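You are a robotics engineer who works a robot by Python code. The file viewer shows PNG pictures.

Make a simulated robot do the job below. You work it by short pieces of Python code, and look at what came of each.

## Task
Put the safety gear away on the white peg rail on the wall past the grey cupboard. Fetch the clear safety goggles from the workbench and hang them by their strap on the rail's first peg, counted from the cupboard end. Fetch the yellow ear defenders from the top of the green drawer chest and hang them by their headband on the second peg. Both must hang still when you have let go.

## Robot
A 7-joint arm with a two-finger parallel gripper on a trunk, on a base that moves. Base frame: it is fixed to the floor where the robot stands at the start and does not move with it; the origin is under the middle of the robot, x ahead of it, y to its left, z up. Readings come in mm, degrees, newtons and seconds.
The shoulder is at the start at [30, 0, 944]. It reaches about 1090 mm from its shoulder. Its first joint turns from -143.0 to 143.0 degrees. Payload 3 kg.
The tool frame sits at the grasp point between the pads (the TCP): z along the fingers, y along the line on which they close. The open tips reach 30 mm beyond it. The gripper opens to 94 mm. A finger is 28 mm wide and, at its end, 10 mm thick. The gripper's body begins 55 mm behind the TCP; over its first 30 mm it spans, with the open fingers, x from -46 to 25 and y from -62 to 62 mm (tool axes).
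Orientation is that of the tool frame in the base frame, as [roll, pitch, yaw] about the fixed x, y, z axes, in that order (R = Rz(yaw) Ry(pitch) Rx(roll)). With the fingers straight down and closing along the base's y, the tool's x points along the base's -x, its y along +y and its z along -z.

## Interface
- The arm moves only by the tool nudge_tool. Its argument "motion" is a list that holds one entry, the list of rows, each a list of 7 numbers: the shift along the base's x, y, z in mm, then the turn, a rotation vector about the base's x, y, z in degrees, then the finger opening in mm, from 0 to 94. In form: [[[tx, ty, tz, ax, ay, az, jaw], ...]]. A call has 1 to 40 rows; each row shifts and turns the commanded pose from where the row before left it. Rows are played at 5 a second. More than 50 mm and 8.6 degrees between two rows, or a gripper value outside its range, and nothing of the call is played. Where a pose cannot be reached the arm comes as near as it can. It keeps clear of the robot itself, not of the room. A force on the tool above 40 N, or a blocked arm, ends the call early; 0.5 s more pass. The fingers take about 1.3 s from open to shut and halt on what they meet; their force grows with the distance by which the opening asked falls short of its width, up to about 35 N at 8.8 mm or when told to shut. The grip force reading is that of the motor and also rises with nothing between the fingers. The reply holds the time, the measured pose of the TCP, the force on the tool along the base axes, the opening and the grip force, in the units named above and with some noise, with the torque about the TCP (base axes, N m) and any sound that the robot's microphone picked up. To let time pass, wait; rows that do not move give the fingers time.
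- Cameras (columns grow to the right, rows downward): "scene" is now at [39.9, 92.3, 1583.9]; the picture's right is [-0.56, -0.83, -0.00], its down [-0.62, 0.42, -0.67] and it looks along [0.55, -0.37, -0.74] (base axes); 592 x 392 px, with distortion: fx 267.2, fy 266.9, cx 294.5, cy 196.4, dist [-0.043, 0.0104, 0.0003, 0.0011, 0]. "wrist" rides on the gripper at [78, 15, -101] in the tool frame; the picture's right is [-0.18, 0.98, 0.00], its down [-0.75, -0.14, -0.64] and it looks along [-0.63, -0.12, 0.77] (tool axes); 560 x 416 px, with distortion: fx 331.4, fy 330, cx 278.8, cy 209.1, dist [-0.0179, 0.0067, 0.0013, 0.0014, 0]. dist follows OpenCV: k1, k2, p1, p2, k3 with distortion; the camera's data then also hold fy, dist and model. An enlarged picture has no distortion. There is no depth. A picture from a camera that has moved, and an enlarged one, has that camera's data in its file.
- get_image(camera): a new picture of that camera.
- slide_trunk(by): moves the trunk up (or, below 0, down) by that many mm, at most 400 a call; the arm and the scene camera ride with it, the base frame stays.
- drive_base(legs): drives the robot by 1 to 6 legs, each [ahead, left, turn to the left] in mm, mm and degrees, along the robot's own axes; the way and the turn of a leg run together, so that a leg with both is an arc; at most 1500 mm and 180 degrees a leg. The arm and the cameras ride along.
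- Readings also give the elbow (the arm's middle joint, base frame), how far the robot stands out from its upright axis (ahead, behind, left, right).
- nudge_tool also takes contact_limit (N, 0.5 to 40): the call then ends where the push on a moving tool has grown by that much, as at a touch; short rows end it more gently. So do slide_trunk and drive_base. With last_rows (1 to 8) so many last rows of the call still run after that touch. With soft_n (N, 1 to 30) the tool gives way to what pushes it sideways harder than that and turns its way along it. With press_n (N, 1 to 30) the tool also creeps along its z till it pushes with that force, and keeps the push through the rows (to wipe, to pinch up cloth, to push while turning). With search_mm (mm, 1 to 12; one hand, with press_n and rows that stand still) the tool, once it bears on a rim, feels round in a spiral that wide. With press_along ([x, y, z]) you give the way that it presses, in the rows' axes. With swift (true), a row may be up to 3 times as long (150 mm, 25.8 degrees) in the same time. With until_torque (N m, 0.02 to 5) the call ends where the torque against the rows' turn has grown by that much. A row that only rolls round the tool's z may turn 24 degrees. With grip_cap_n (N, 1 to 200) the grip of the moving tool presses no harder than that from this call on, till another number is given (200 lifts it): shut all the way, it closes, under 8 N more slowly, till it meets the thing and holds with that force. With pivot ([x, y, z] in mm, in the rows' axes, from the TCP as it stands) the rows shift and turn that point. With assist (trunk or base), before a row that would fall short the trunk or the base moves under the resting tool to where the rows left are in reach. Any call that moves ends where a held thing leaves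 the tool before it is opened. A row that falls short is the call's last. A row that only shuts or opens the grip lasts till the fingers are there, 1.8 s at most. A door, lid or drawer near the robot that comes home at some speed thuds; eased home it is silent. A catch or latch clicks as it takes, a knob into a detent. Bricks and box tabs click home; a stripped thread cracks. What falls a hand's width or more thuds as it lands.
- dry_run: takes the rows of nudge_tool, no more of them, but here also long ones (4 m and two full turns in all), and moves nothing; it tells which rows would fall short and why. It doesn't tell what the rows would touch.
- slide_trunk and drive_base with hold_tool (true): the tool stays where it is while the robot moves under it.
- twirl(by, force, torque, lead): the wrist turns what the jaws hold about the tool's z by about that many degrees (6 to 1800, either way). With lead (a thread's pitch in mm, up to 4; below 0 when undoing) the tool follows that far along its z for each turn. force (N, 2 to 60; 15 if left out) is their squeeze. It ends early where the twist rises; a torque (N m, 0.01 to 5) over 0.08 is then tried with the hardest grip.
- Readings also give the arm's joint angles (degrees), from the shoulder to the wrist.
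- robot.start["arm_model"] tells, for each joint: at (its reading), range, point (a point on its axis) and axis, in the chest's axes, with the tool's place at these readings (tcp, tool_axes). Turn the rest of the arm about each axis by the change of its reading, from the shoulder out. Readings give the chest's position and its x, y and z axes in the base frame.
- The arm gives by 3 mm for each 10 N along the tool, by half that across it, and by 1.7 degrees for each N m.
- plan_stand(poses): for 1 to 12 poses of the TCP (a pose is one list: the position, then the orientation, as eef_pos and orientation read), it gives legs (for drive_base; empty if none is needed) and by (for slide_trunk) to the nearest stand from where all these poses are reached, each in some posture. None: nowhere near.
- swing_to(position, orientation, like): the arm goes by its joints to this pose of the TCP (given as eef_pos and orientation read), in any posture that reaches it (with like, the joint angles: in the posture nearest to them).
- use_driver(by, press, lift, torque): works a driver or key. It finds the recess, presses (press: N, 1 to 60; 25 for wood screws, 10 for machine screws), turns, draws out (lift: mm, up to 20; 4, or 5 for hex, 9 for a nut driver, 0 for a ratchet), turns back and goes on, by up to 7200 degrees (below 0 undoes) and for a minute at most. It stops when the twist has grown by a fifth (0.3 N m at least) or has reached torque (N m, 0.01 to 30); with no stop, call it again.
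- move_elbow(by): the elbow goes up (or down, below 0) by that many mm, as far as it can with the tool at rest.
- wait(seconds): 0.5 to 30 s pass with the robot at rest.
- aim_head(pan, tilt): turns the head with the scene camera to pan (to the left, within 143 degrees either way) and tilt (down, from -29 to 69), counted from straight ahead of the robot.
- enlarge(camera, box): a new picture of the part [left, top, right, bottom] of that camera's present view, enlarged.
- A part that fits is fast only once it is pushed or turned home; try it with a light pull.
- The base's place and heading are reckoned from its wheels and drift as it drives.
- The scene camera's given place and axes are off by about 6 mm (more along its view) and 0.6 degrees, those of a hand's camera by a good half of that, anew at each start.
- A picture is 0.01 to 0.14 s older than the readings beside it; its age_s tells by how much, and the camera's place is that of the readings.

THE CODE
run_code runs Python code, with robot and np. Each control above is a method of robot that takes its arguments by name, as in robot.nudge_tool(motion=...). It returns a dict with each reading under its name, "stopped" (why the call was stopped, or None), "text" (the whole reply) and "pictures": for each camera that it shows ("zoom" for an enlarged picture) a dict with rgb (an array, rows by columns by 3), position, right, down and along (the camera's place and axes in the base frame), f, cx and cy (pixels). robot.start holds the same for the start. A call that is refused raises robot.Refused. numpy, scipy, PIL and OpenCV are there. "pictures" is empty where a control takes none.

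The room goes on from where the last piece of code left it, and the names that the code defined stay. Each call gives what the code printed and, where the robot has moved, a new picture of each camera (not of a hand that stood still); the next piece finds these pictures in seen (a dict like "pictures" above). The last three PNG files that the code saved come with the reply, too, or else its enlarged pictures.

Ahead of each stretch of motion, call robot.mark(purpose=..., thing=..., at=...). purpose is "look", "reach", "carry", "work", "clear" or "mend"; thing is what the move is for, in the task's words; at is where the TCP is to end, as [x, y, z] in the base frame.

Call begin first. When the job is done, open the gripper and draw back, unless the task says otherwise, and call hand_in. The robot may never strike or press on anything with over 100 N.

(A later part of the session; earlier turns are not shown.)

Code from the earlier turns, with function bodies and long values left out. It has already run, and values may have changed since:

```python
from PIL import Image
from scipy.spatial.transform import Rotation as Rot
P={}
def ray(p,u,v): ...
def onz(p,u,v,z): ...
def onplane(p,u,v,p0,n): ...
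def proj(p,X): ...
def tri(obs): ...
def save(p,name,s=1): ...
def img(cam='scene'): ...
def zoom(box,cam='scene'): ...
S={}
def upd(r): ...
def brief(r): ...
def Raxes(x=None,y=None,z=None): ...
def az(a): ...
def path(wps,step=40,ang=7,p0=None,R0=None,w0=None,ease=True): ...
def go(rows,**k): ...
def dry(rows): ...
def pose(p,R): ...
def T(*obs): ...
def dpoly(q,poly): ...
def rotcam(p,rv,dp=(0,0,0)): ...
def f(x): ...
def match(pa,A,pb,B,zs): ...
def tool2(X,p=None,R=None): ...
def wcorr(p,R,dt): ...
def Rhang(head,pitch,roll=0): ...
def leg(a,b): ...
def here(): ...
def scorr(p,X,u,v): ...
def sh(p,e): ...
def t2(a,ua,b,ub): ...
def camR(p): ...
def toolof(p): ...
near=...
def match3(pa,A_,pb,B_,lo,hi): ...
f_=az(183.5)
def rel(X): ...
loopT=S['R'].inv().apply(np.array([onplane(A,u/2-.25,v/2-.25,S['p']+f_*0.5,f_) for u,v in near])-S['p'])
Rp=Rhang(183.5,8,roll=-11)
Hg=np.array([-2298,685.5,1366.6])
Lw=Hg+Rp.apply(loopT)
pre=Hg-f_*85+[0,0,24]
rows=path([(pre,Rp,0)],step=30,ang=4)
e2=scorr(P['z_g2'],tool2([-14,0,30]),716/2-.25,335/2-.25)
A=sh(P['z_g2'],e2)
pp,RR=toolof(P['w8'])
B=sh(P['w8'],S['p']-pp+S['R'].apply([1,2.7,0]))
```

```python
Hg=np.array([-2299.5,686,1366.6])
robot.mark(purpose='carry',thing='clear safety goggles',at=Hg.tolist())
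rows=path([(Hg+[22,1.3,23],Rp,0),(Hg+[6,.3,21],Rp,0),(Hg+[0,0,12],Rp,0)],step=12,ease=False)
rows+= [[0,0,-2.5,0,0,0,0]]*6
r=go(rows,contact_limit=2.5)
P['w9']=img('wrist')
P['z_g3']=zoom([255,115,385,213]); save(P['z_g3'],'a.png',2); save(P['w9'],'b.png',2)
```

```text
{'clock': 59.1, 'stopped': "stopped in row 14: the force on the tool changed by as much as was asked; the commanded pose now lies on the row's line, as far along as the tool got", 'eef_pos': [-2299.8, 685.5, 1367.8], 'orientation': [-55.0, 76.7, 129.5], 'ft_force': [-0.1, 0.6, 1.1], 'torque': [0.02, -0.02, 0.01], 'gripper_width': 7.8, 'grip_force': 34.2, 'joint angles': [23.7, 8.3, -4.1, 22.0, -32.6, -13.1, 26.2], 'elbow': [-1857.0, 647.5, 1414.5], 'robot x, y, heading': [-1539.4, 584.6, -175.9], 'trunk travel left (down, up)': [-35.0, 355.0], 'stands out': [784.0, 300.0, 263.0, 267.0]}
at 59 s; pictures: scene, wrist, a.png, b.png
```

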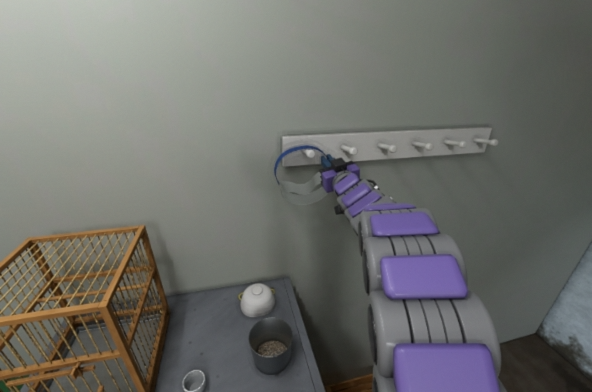

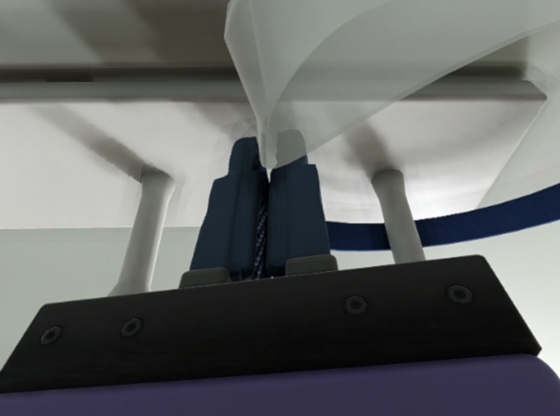

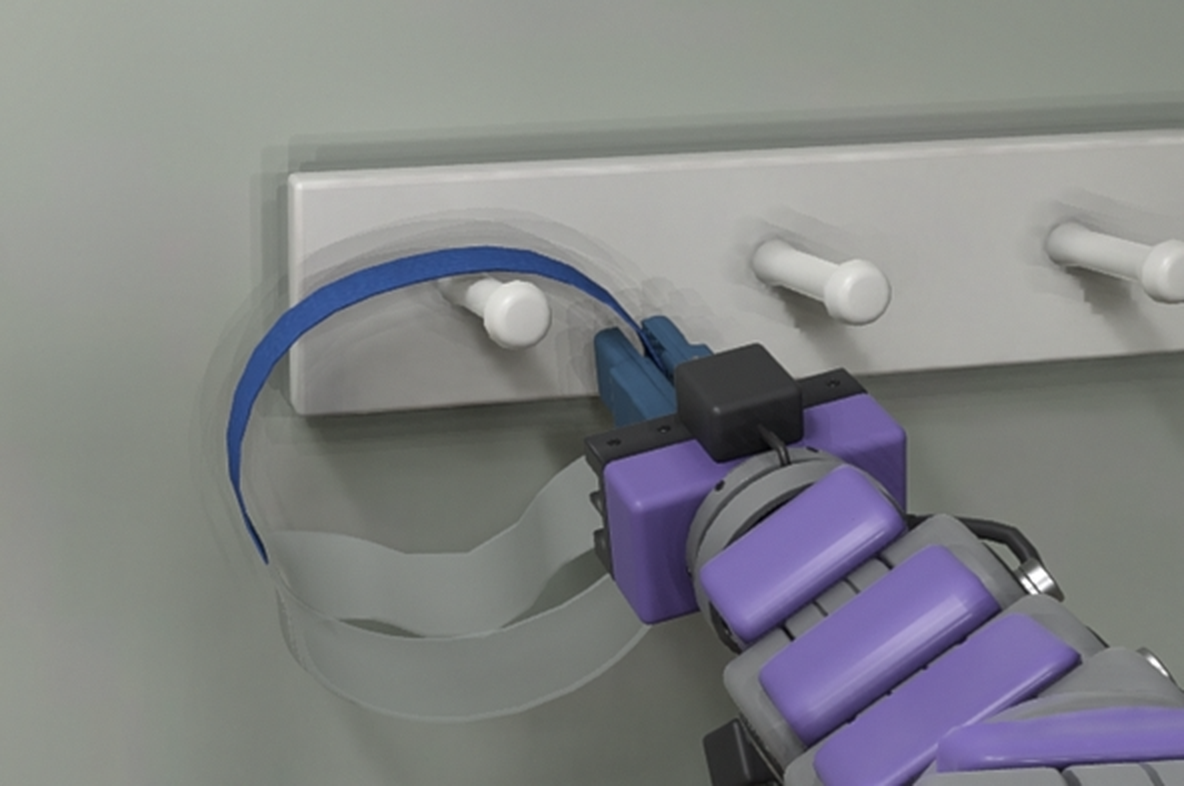

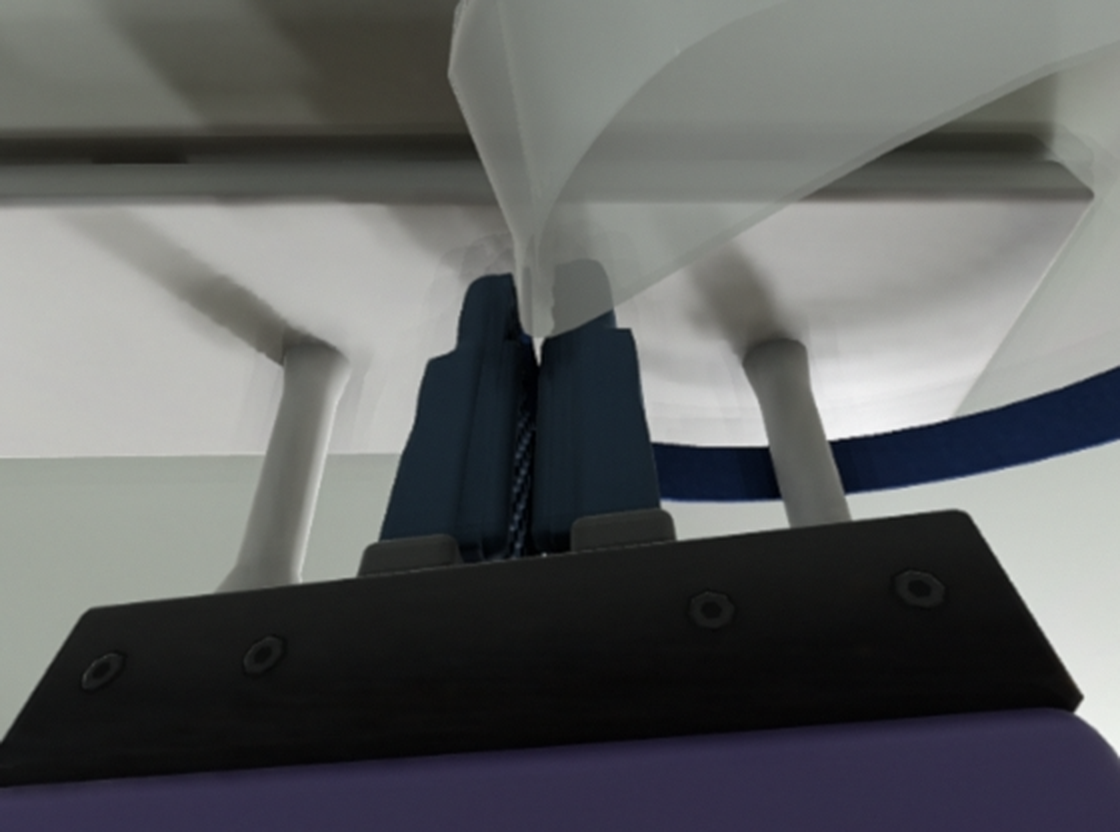

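```python
robot.mark(purpose='clear',thing='clear safety goggles',at=(Hg-f_*200).tolist())
r=go([[0,0,0,0,0,0,j] for j in (10,14,20,27,34)])
P['w10']=img('wrist')
P['z_g4']=zoom([255,115,385,213]); save(P['z_g4'],'a.png',2)
```

```text
{'clock': 60.8, 'stopped': None, 'eef_pos': [-2300.0, 685.2, 1367.5], 'orientation': [-54.3, 76.5, 130.2], 'ft_force': [0.1, -0.4, 0.3], 'torque': [0.0, 0.0, -0.01], 'gripper_width': 34.4, 'grip_force': 0.0, 'joint angles': [23.7, 8.3, -4.2, 22.1, -32.0, -13.2, 25.7], 'elbow': [-1859.3, 649.0, 1415.0], 'robot x, y, heading': [-1539.5, 584.6, -175.9], 'trunk travel left (down, up)': [-35.0, 355.0], 'stands out': [784.0, 300.0, 263.0, 267.0]}
at 62 s; pictures: scene, wrist, a.png
```

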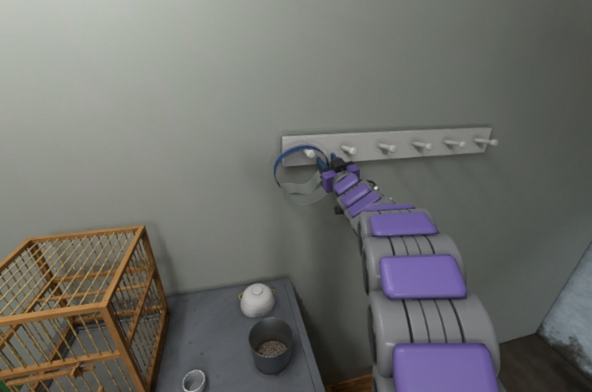

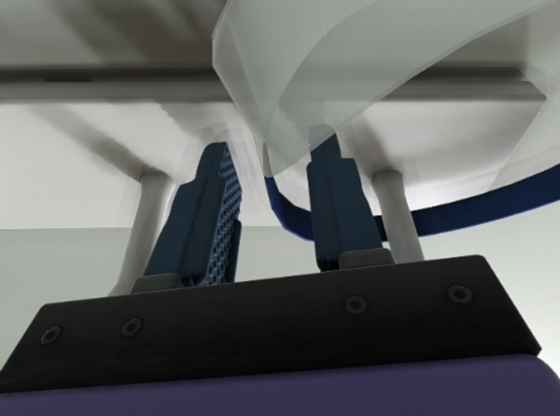

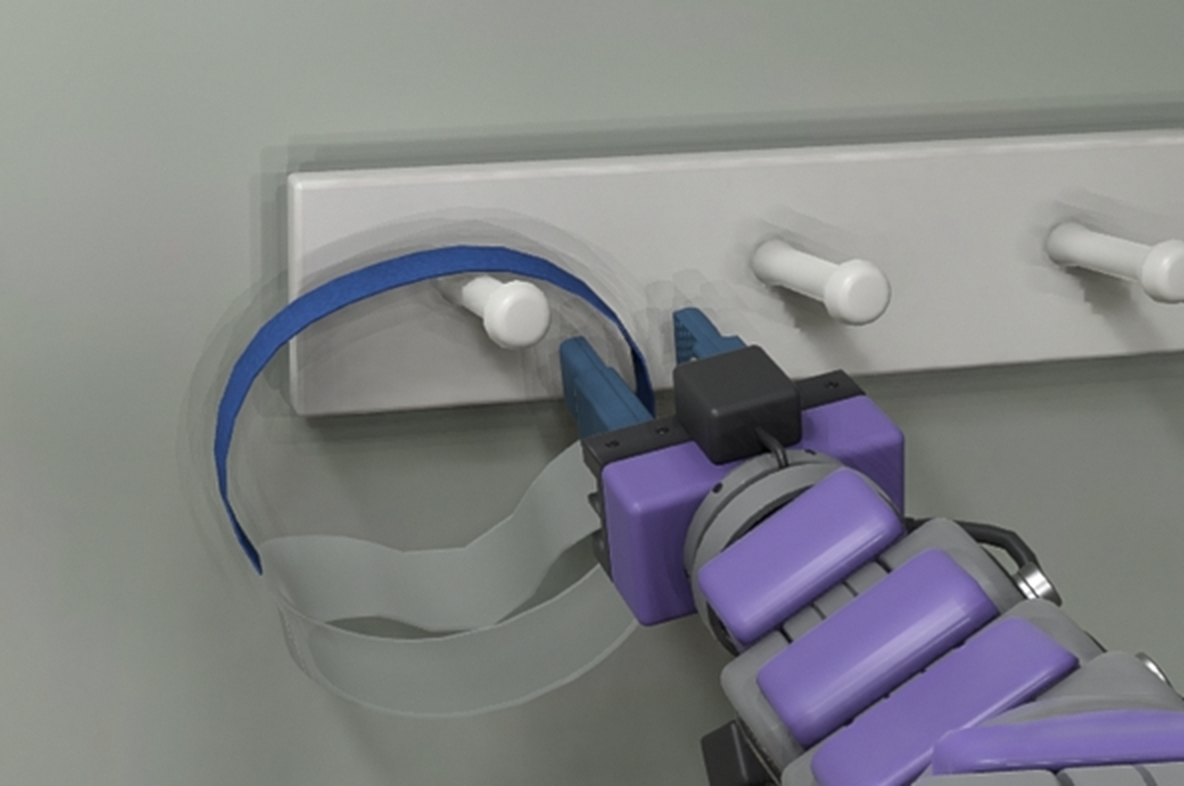

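```python
def rb(a,l,z):
    h=here(); return np.array([h[0],h[1],z])+a*az(h[2])+l*az(h[2]+90)
h=here()[2]
Rd=Raxes(x=az(h+(-115-188)),z=[0,0,-1])
def mid(Ra,Rb,f): return Rot.from_rotvec(f*(Rb*Ra.inv()).as_rotvec())*Ra
print(np.degrees((Rd*S['R'].inv()).magnitude()))
R_=S['R']
rows=path([(S['p']-f_*50+[0,0,3],R_,34),(S['p']-f_*110+[0,0,4],R_,40),(rb(560,-60,1300),mid(R_,Rd,.35),60),(rb(420,0,1110),Rd,70)],step=32,ang=7.5)
print(len(rows)); dry(rows)
dry(rows+path([(rb(600,40,800),Rd,60),(rb(600,40,640),Rd,60)],p0=rb(420,0,1110),R0=Rd,step=100,ease=False))
```

```text
150.98721122317517
26
every row is in reach
would fall short: row 32 (row 32: joint 5 at its end (1 is at the shoulder); short by 38.0 mm and 0.0 degrees; another posture of the arm reaches the last pose; with assist the robot looks for a place from which the rows are in reach)
at 63 s; pictures: scene, wrist
```

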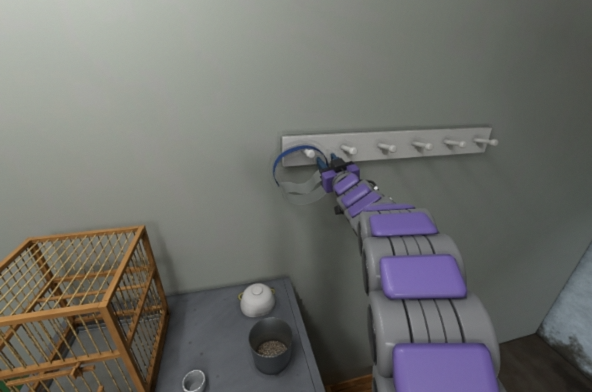

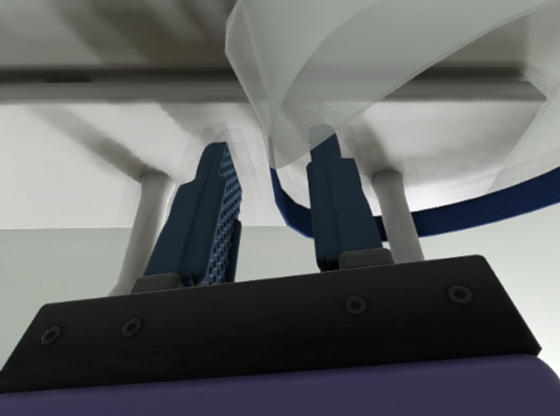

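```python
def Rpr(azd,pitch,roll):
    """tool z at azimuth/pitch; roll 0 = tool x down (or toward the robot), + about tool z"""
    f=az(azd); c,s=np.cos(np.radians(pitch)),np.sin(np.radians(pitch))
    z=f*c+np.array([0,0,s]); x=f*s-np.array([0,0,c])
    return Rot.from_rotvec(np.radians(roll)*z)*Raxes(x=x,z=z)
def inplane(a,l,z,pitch,roll):
    return rb(a,l,z),Rpr(h+np.degrees(np.arctan2(l,a-30)),pitch,roll)
print(np.degrees((Rpr(h,-90,123)*Rd.inv()).magnitude()))
wps=[(S['p']-f_*50+[0,0,3],R_,34),(S['p']-f_*105+[0,0,4],R_,40),
     (*inplane(610,-100,1360,-3,0),46),(*inplane(570,-80,1310,-25,30),52),(*inplane(520,-55,1245,-47,60),58),(*inplane(470,-28,1175,-69,92),64),(rb(430,0,1110),Rd,70)]
rows=path(wps,step=32,ang=7.8)
print(len(rows)); dry(rows)
for a_ in (560,600,640):
  dry(rows+path([(rb(a_,40,800),Rd,60),(rb(a_,40,640),Rd,60)],p0=rb(430,0,1110),R0=Rd,step=100,ease=False))
```

```text
1.9403143129119526e-14
27
every row is in reach
every row is in reach
every row is in reach
every row is in reach
at 63 s; pictures: scene, wrist
```

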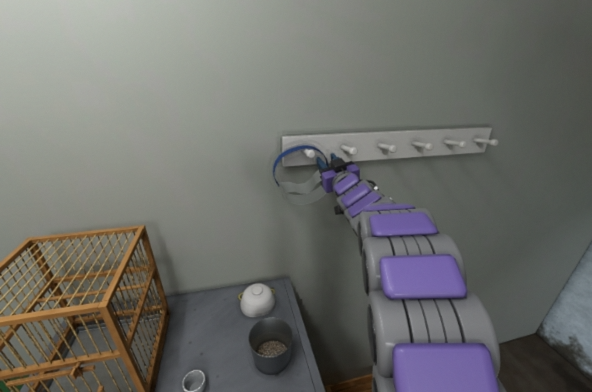

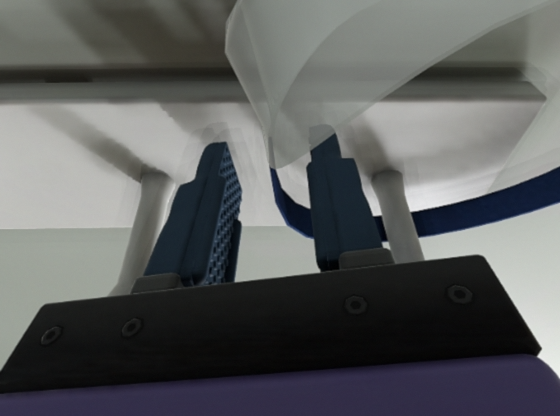

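```python
robot.mark(purpose='clear',thing='clear safety goggles',at=rb(430,0,1110).tolist())
r=go(rows)
P['z_g5']=zoom([255,115,385,213]); save(P['z_g5'],'a.png',2)
```

```text
{'clock': 69.1, 'stopped': None, 'eef_pos': [-1967.2, 554.0, 1110.4], 'orientation': [179.7, 0.2, -119.0], 'ft_force': [0.1, 0.0, 0.4], 'torque': [0.01, 0.0, 0.0], 'gripper_width': 69.0, 'grip_force': 0.0, 'joint angles': [13.9, 1.8, -15.4, 25.3, 31.7, 24.9, 103.3], 'elbow': [-1766.5, 499.9, 1444.9], 'robot x, y, heading': [-1539.5, 584.6, -175.9], 'trunk travel left (down, up)': [-35.0, 355.0], 'stands out': [510.0, 300.0, 263.0, 267.0]}
at 69 s; pictures: scene, wrist, a.png
```

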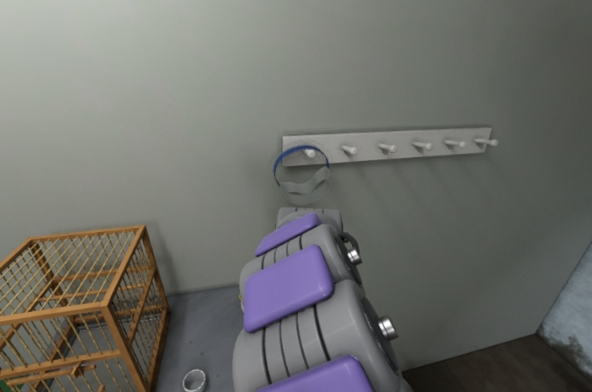

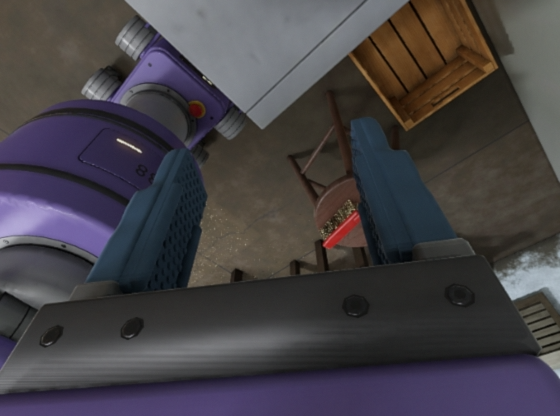

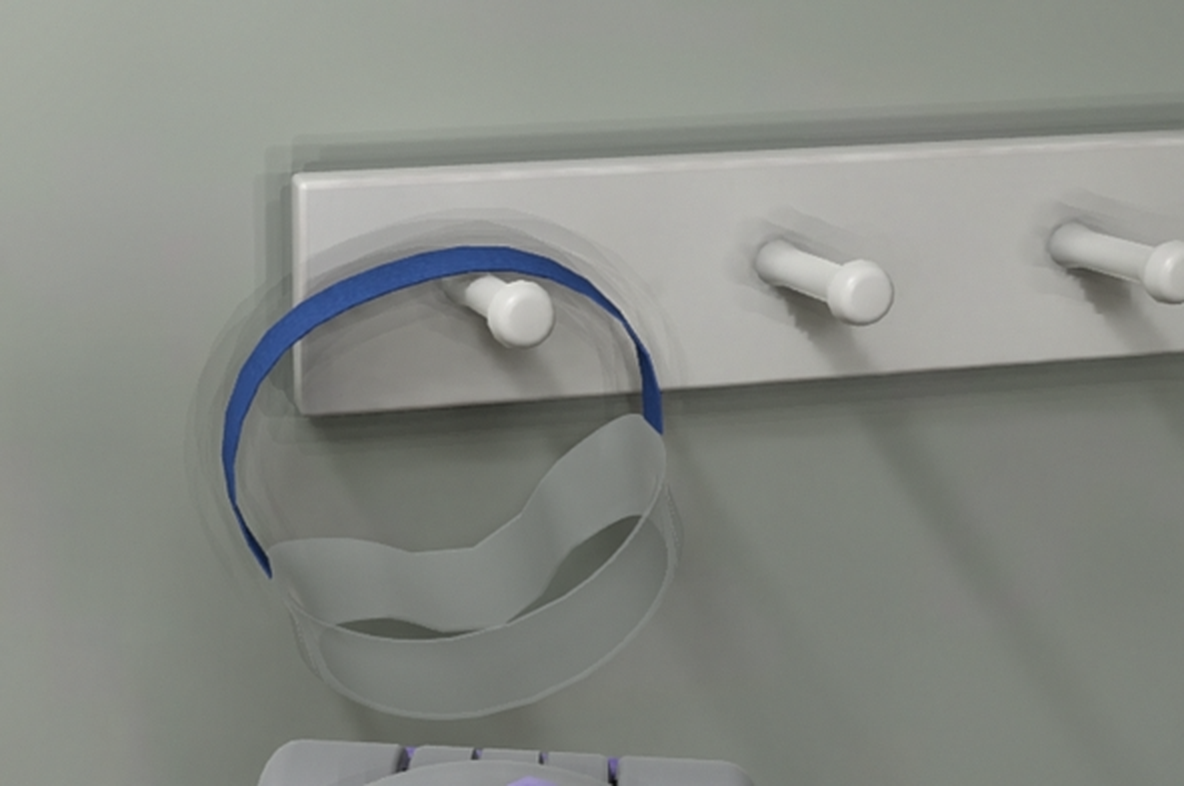

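```python
robot.mark(purpose='reach',thing='yellow ear defenders',at=[-1760,-160,1110])
a=here(); a[2]%=360; b=np.array([-1335,400,184.]); c=np.array([-1325,-110,186.])
legs=[leg(a,b),leg(b,c)]; print(legs)
r=upd(robot.drive_base(legs=legs)); brief(r)
r=upd(robot.aim_head(pan=8,tilt=54)); p=P['s13']=img(); print(p['position']); save(p,'a.png',2)
```

```text
[[-190.9516045005608, 198.58226004620528, -0.09999999999999432], [34.489232797236134, 508.95669257312386, 2.0]]
{'clock': 74.2, 'stopped': None, 'eef_pos': [-1765.5, -138.5, 1110.5], 'orientation': [179.7, 0.2, -117.8], 'ft_force': [0.1, 0.2, 0.8], 'torque': [0.0, -0.03, 0.01], 'gripper_width': 69.0, 'grip_force': 0.1, 'joint angles': [13.9, 1.8, -15.4, 25.3, 31.7, 24.9, 103.3], 'elbow': [-1562.3, -192.0, 1445.2], 'robot x, y, heading': [-1341.4, -99.6, -174.9], 'trunk travel left (down, up)': [-35.0, 355.0], 'stands out': [510.0, 294.0, 268.0, 271.0]}
[-1370.6  -255.9  1573.9]
at 76 s; pictures: scene, wrist, a.png
```

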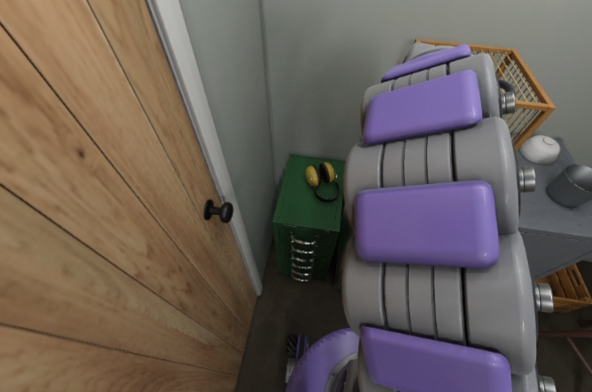

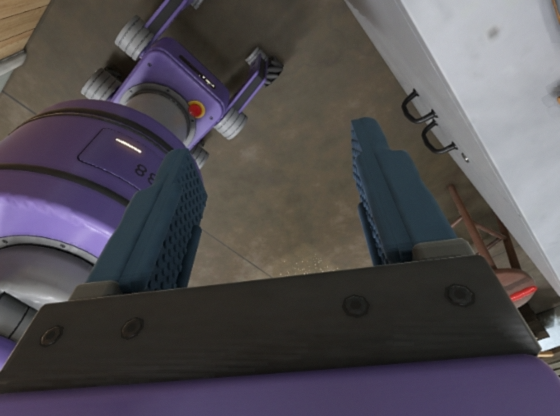

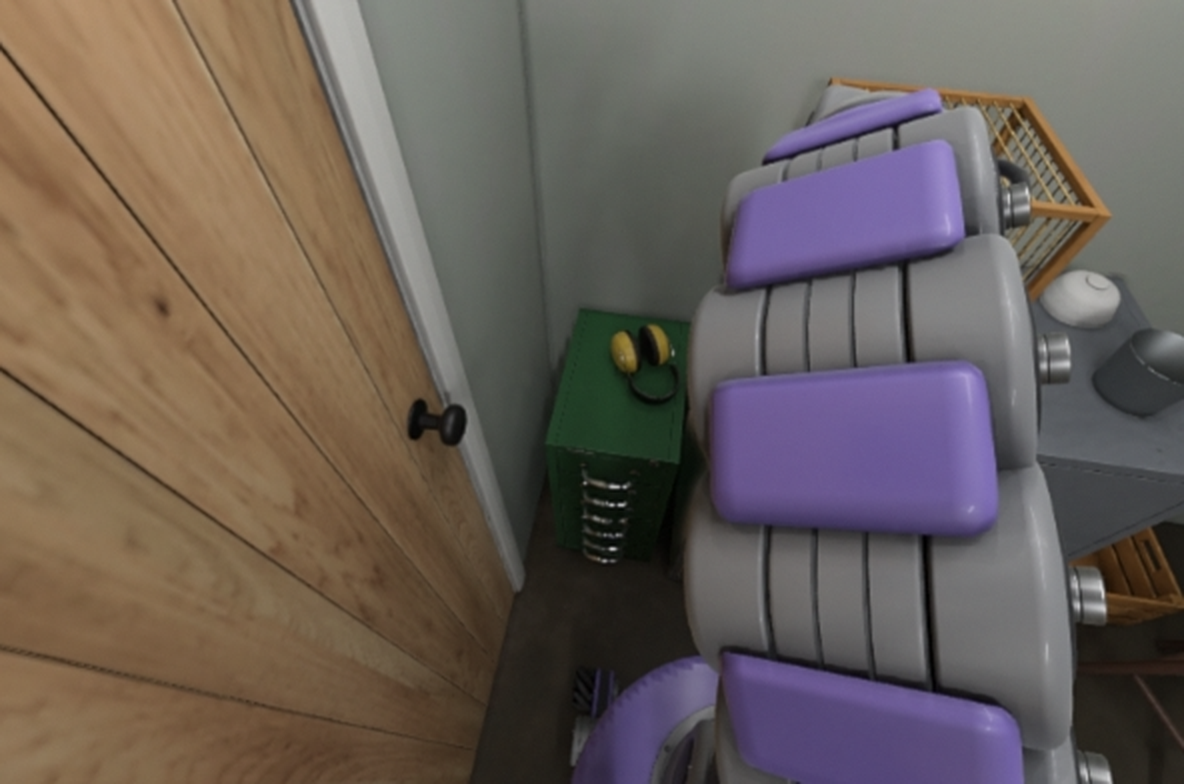

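```python
P['z_e1']=zoom([290,152,362,212]); save(P['z_e1'],'a.png',2)
P['z_c1']=zoom([240,140,380,310]); save(P['z_c1'],'b.png',2)
p=P['s13']
for n,(u,v) in dict(chestL=(556,546),chestR=(651,562),frame=(521,590),door=(472,780),cupL=(672,580)).items(): print(n,onz(p,u/2-.25,v/2-.25,0))
for z in (600,610,620): print(z,[onz(p,u/2-.25,v/2-.25,z) for u,v in [(546,444),(680,461),(580,310)]])
print('knob',onplane(p,415/2,420/2,onz(p,472/2,780/2,0),az(93.5)))
print('wrist: cupboard front',onz(P['w10'],0,0,0) if 0 else '', [onz(seen['wrist'],u,v,885) for u,v in [(400,0),(559,270)]],[onz(seen['wrist'],u,v,0) for u,v in [(345,0),(420,150)]])
```

```text
chestL [-1899.8  -482.1     0. ]
chestR [-1916.7  -194.8     0. ]
frame [-1750.3  -546.3     0. ]
door [-1287.3  -528.      0. ]
cupL [-1878.   -126.4     0. ]
600 [array([-1906.2,  -474.2,   600. ]), array([-1930. ,  -194.1,   600. ]), array([-2303.9,  -497.7,   600. ])]
610 [array([-1900.7,  -471.9,   610. ]), array([-1924.3,  -194.7,   610. ]), array([-2294.4,  -495.3,   610. ])]
620 [array([-1895.2,  -469.7,   620. ]), array([-1918.6,  -195.4,   620. ]), array([-2284.8,  -492.8,   620. ])]
knob [-1673.8  -550.2  1013.8]
wrist: cupboard front  [array([-1870.1,  -100.9,   885. ]), array([-1907.1,   386.9,   885. ])] [array([-1885.1,    58.6,     0. ]), array([-1849.1,   718.9,     0. ])]
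at 76 s; pictures: a.png, b.png
```

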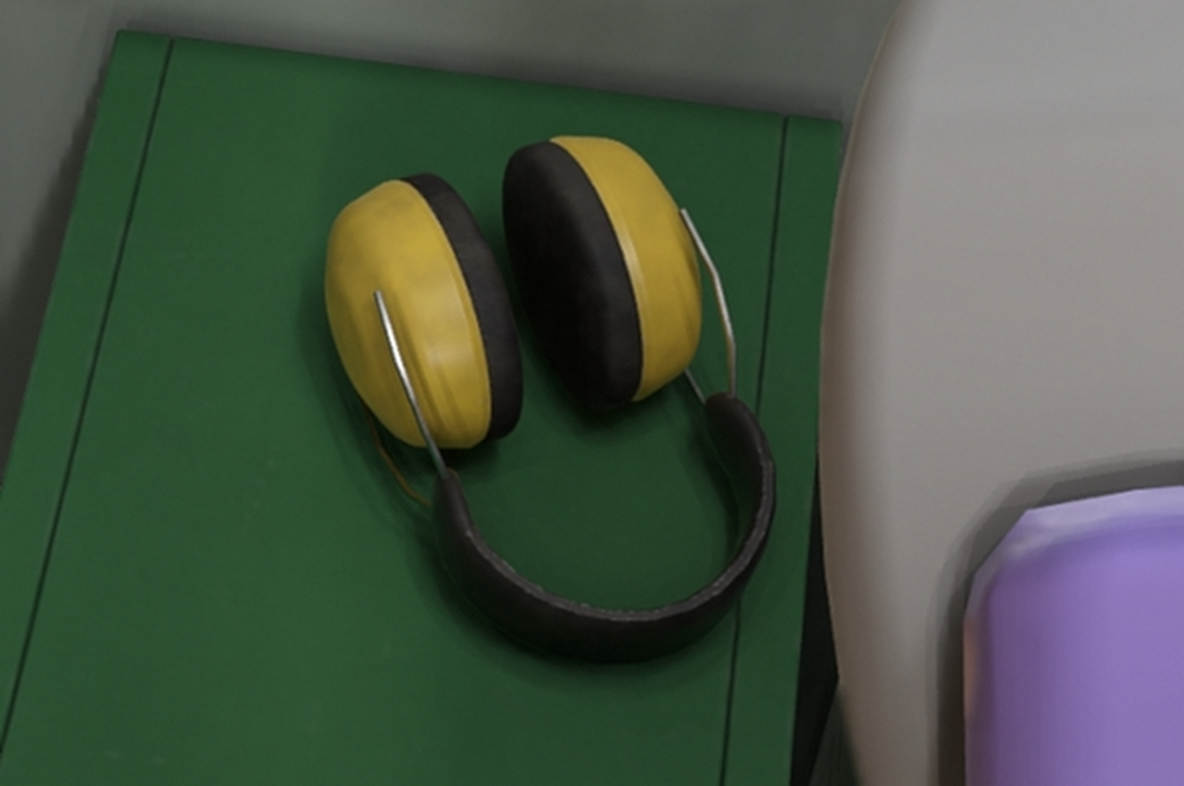

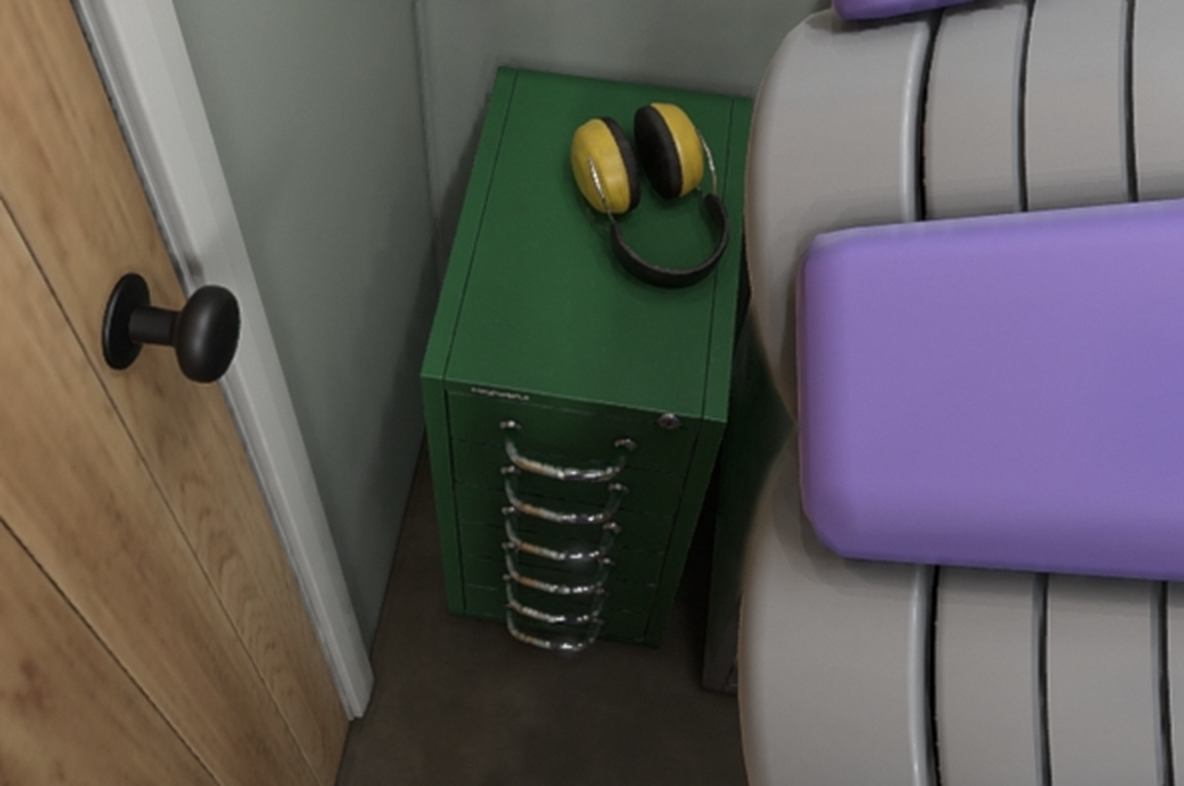

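```python
p=P['z_e1']
bt=[(452,473),(468,525),(500,565),(550,598),(610,617),(670,612),(720,585),(755,540),(770,490),(762,440),(740,403),(722,395)]
for z in (642,655):
    print(np.array([onz(p,u/2-.25,v/2-.25,z) for u,v in bt]))
print('wire ends',onz(p,378/2,293/2,682),onz(p,684/2,211/2,682))
print('cups',[onz(p,u/2,v/2,648) for u,v in [(326,275),(701,300),(420,176),(560,138)]])
# virtual test: express target in the present robot frame as it would be from the new stand
def virt(X,st):
    d=np.array(X[:2])-st[:2]; return rb(d@az(st[2])[:2],d@az(st[2]+90)[:2],X[2])
st_=np.array([-1480,-170,187.]); dh=here()[2]-st_[2]
Re=Raxes(x=az(-115+dh),z=[0,0,-1])
dry(path([(virt([-2060,-310,800],st_),Re,60),(virt([-2060,-310,640],st_),Re,60)]))
```

```text
[[-2090.7  -329.    642. ]
 [-2070.3  -319.8   642. ]
 [-2056.5  -306.5   642. ]
 [-2047.   -288.1   642. ]
 [-2043.9  -267.7   642. ]
 [-2050.4  -248.8   642. ]
 [-2065.   -234.3   642. ]
 [-2086.   -225.6   642. ]
 [-2108.   -223.4   642. ]
 [-2128.7  -228.9   642. ]
 [-2143.   -238.4   642. ]
 [-2145.1  -244.9   642. ]]
[[-2080.7  -328.    655. ]
 [-2060.6  -318.9   655. ]
 [-2046.9  -305.8   655. ]
 [-2037.5  -287.7   655. ]
 [-2034.5  -267.5   655. ]
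 [-2040.9  -248.9   655. ]
 [-2055.3  -234.6   655. ]
 [-2076.   -226.    655. ]
 [-2097.7  -223.9   655. ]
 [-2118.1  -229.3   655. ]
 [-2132.3  -238.6   655. ]
 [-2134.3  -245.    655. ]]
wire ends [-2129.1  -363.9   682. ] [-2189.1  -269.    682. ]
cups [array([-2162. ,  -387.3,   648. ]), array([-2180.5,  -257.7,   648. ]), array([-2215.4,  -364. ,   648. ]), array([-2245.1,  -318.3,   648. ])]
every row is in reach
at 76 s; pictures: scene, wrist
```

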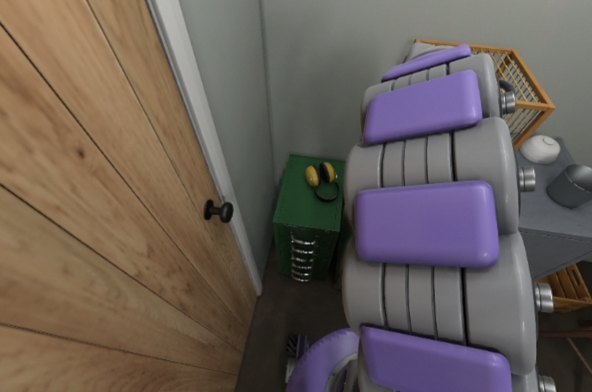

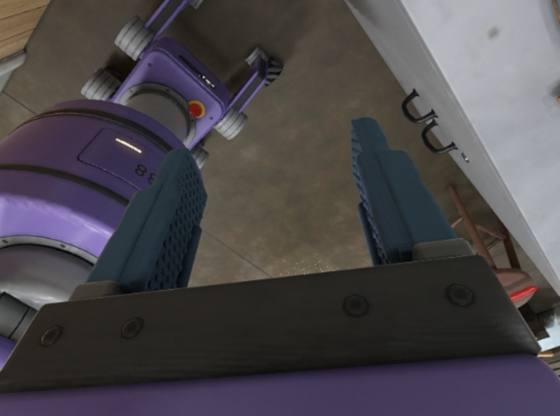

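```python
robot.mark(purpose='reach',thing='yellow ear defenders',at=[-2048,-300,645])
a=here(); a[2]%=360
r=upd(robot.drive_base(legs=[leg(a,np.array([-1478,-170,187.]))])); brief(r)
P['s14']=img()
Re=Raxes(x=az(-113),z=[0,0,-1])
rows=path([([-1990,-290,990],Re,75),([-2050,-300,775],Re,80)],step=38); dry(rows)
c=proj(P['s14'],[-2140,-305,645])[0]; print(c)
P['z_e2']=zoom([c[0]-40,c[1]-35,c[0]+40,c[1]+35]); save(P['z_e2'],'a.png',2)
```

```text
{'clock': 77.4, 'stopped': None, 'eef_pos': [-1895.6, -223.5, 1110.1], 'orientation': [179.6, 0.2, -115.7], 'ft_force': [0.6, -0.9, 0.1], 'torque': [-0.02, -0.01, -0.01], 'gripper_width': 69.0, 'grip_force': 0.0, 'joint angles': [13.9, 1.8, -15.4, 25.3, 31.7, 24.9, 103.3], 'elbow': [-1692.8, -263.9, 1443.3], 'robot x, y, heading': [-1468.0, -171.7, -173.0], 'trunk travel left (down, up)': [-35.0, 355.0], 'stands out': [509.0, 282.0, 265.0, 271.0]}
every row is in reach
[339.9 207.4]
at 77 s; pictures: scene, wrist, a.png
```

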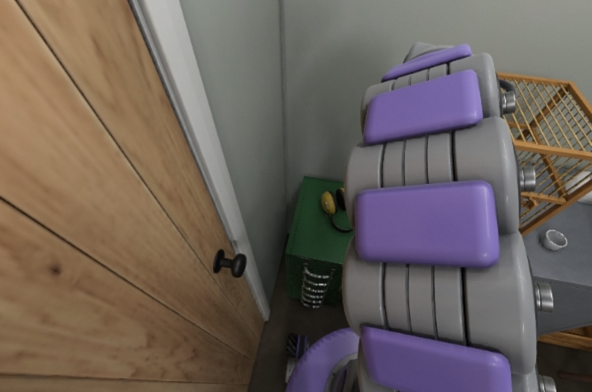

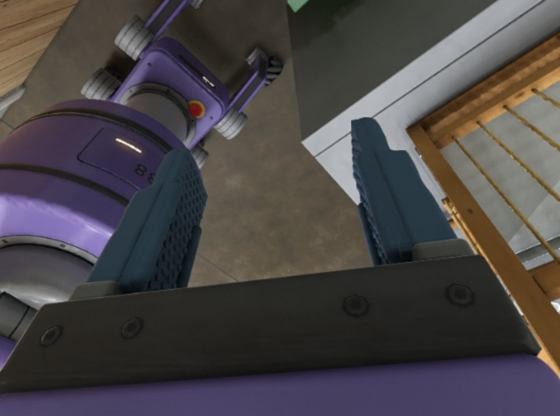

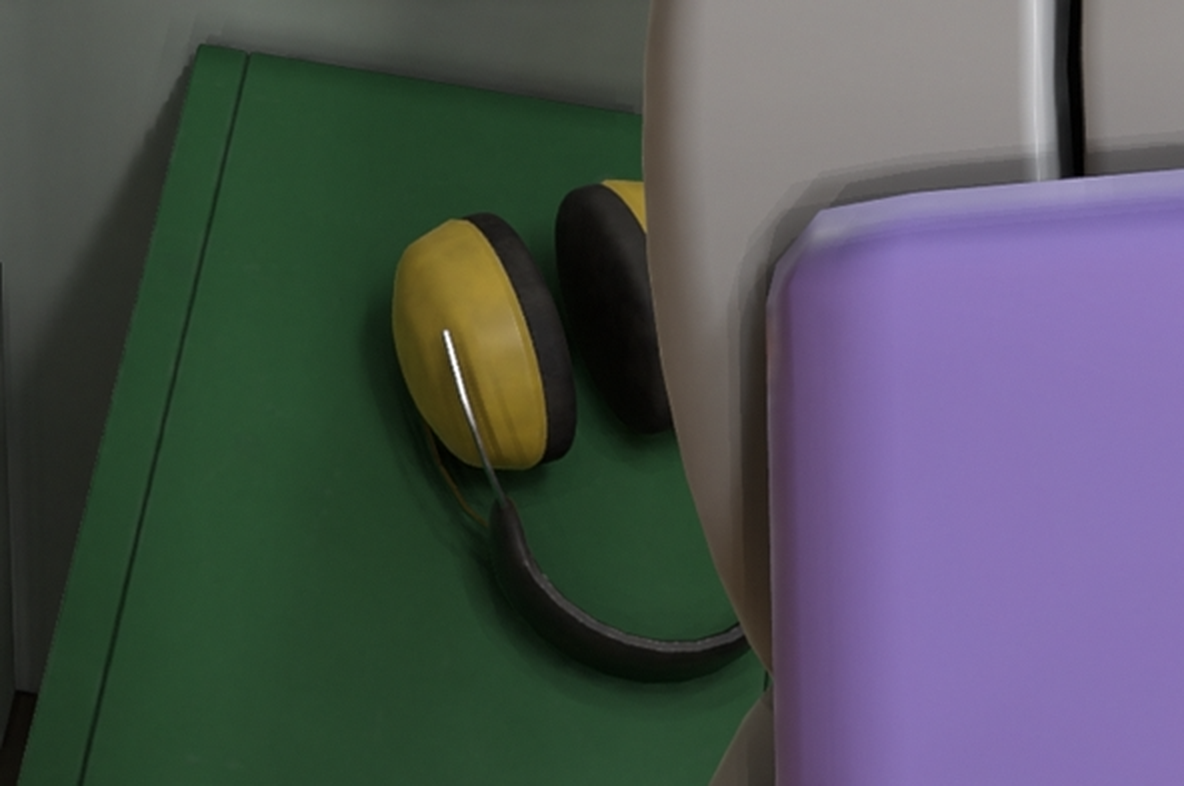

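```python
r=go(rows)
P['we1']=img('wrist'); WE1=(S['p'].copy(),S['R']); save(P['we1'],'a.png',2)
```

```text
{'clock': 80.7, 'stopped': None, 'eef_pos': [-2050.0, -300.1, 775.5], 'orientation': [-179.9, -0.1, -113.3], 'ft_force': [0.2, -0.1, 0.5], 'torque': [0.02, 0.04, -0.02], 'gripper_width': 80.3, 'grip_force': 0.1, 'joint angles': [17.1, 20.0, -21.2, 18.4, 29.6, 14.5, 119.4], 'elbow': [-1906.4, -283.4, 1192.0], 'robot x, y, heading': [-1468.0, -171.5, -173.0], 'trunk travel left (down, up)': [-35.0, 355.0], 'stands out': [669.0, 281.0, 265.0, 271.0]}
at 81 s; pictures: scene, wrist, a.png
```

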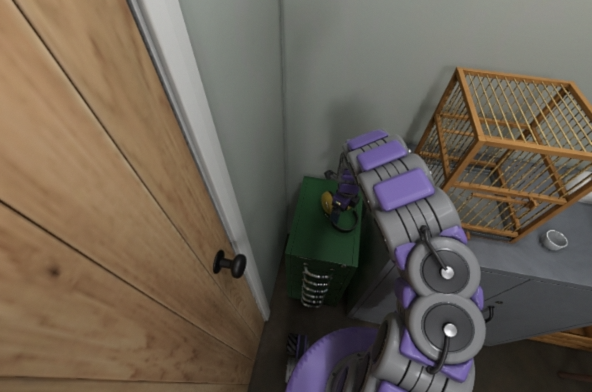

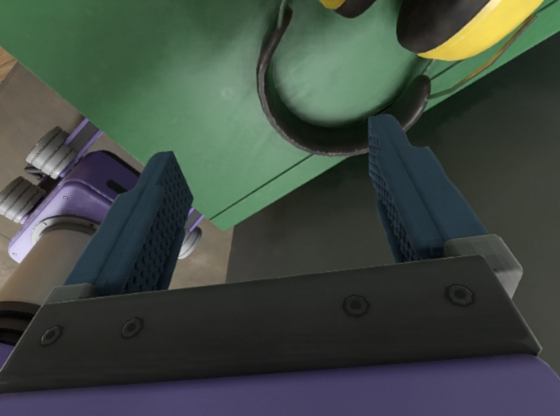

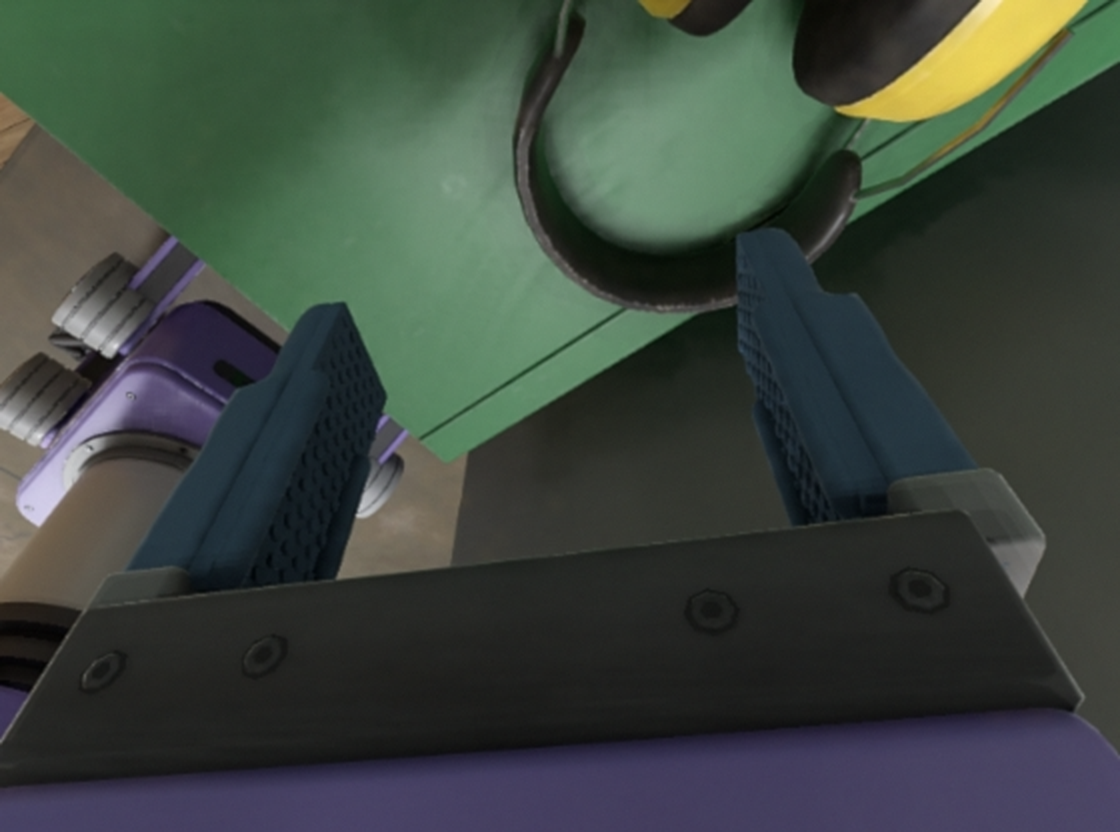

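```python
P['zwe1']=zoom([240,0,470,170],'wrist')
def savg(p,name,s=2,g=.6):
    im=(255*(np.array(p['rgb'])/255.)**g).astype(np.uint8); im=Image.fromarray(im); im.resize((im.width*s,im.height*s),Image.LANCZOS).save(name)
savg(P['zwe1'],'a.png')
P['z_e3']=zoom([305,190,380,272]); savg(P['z_e3'],'b.png')
savg(P['z_e2'],'c.png')
```

```text
at 81 s; pictures: a.png, b.png, c.png
```

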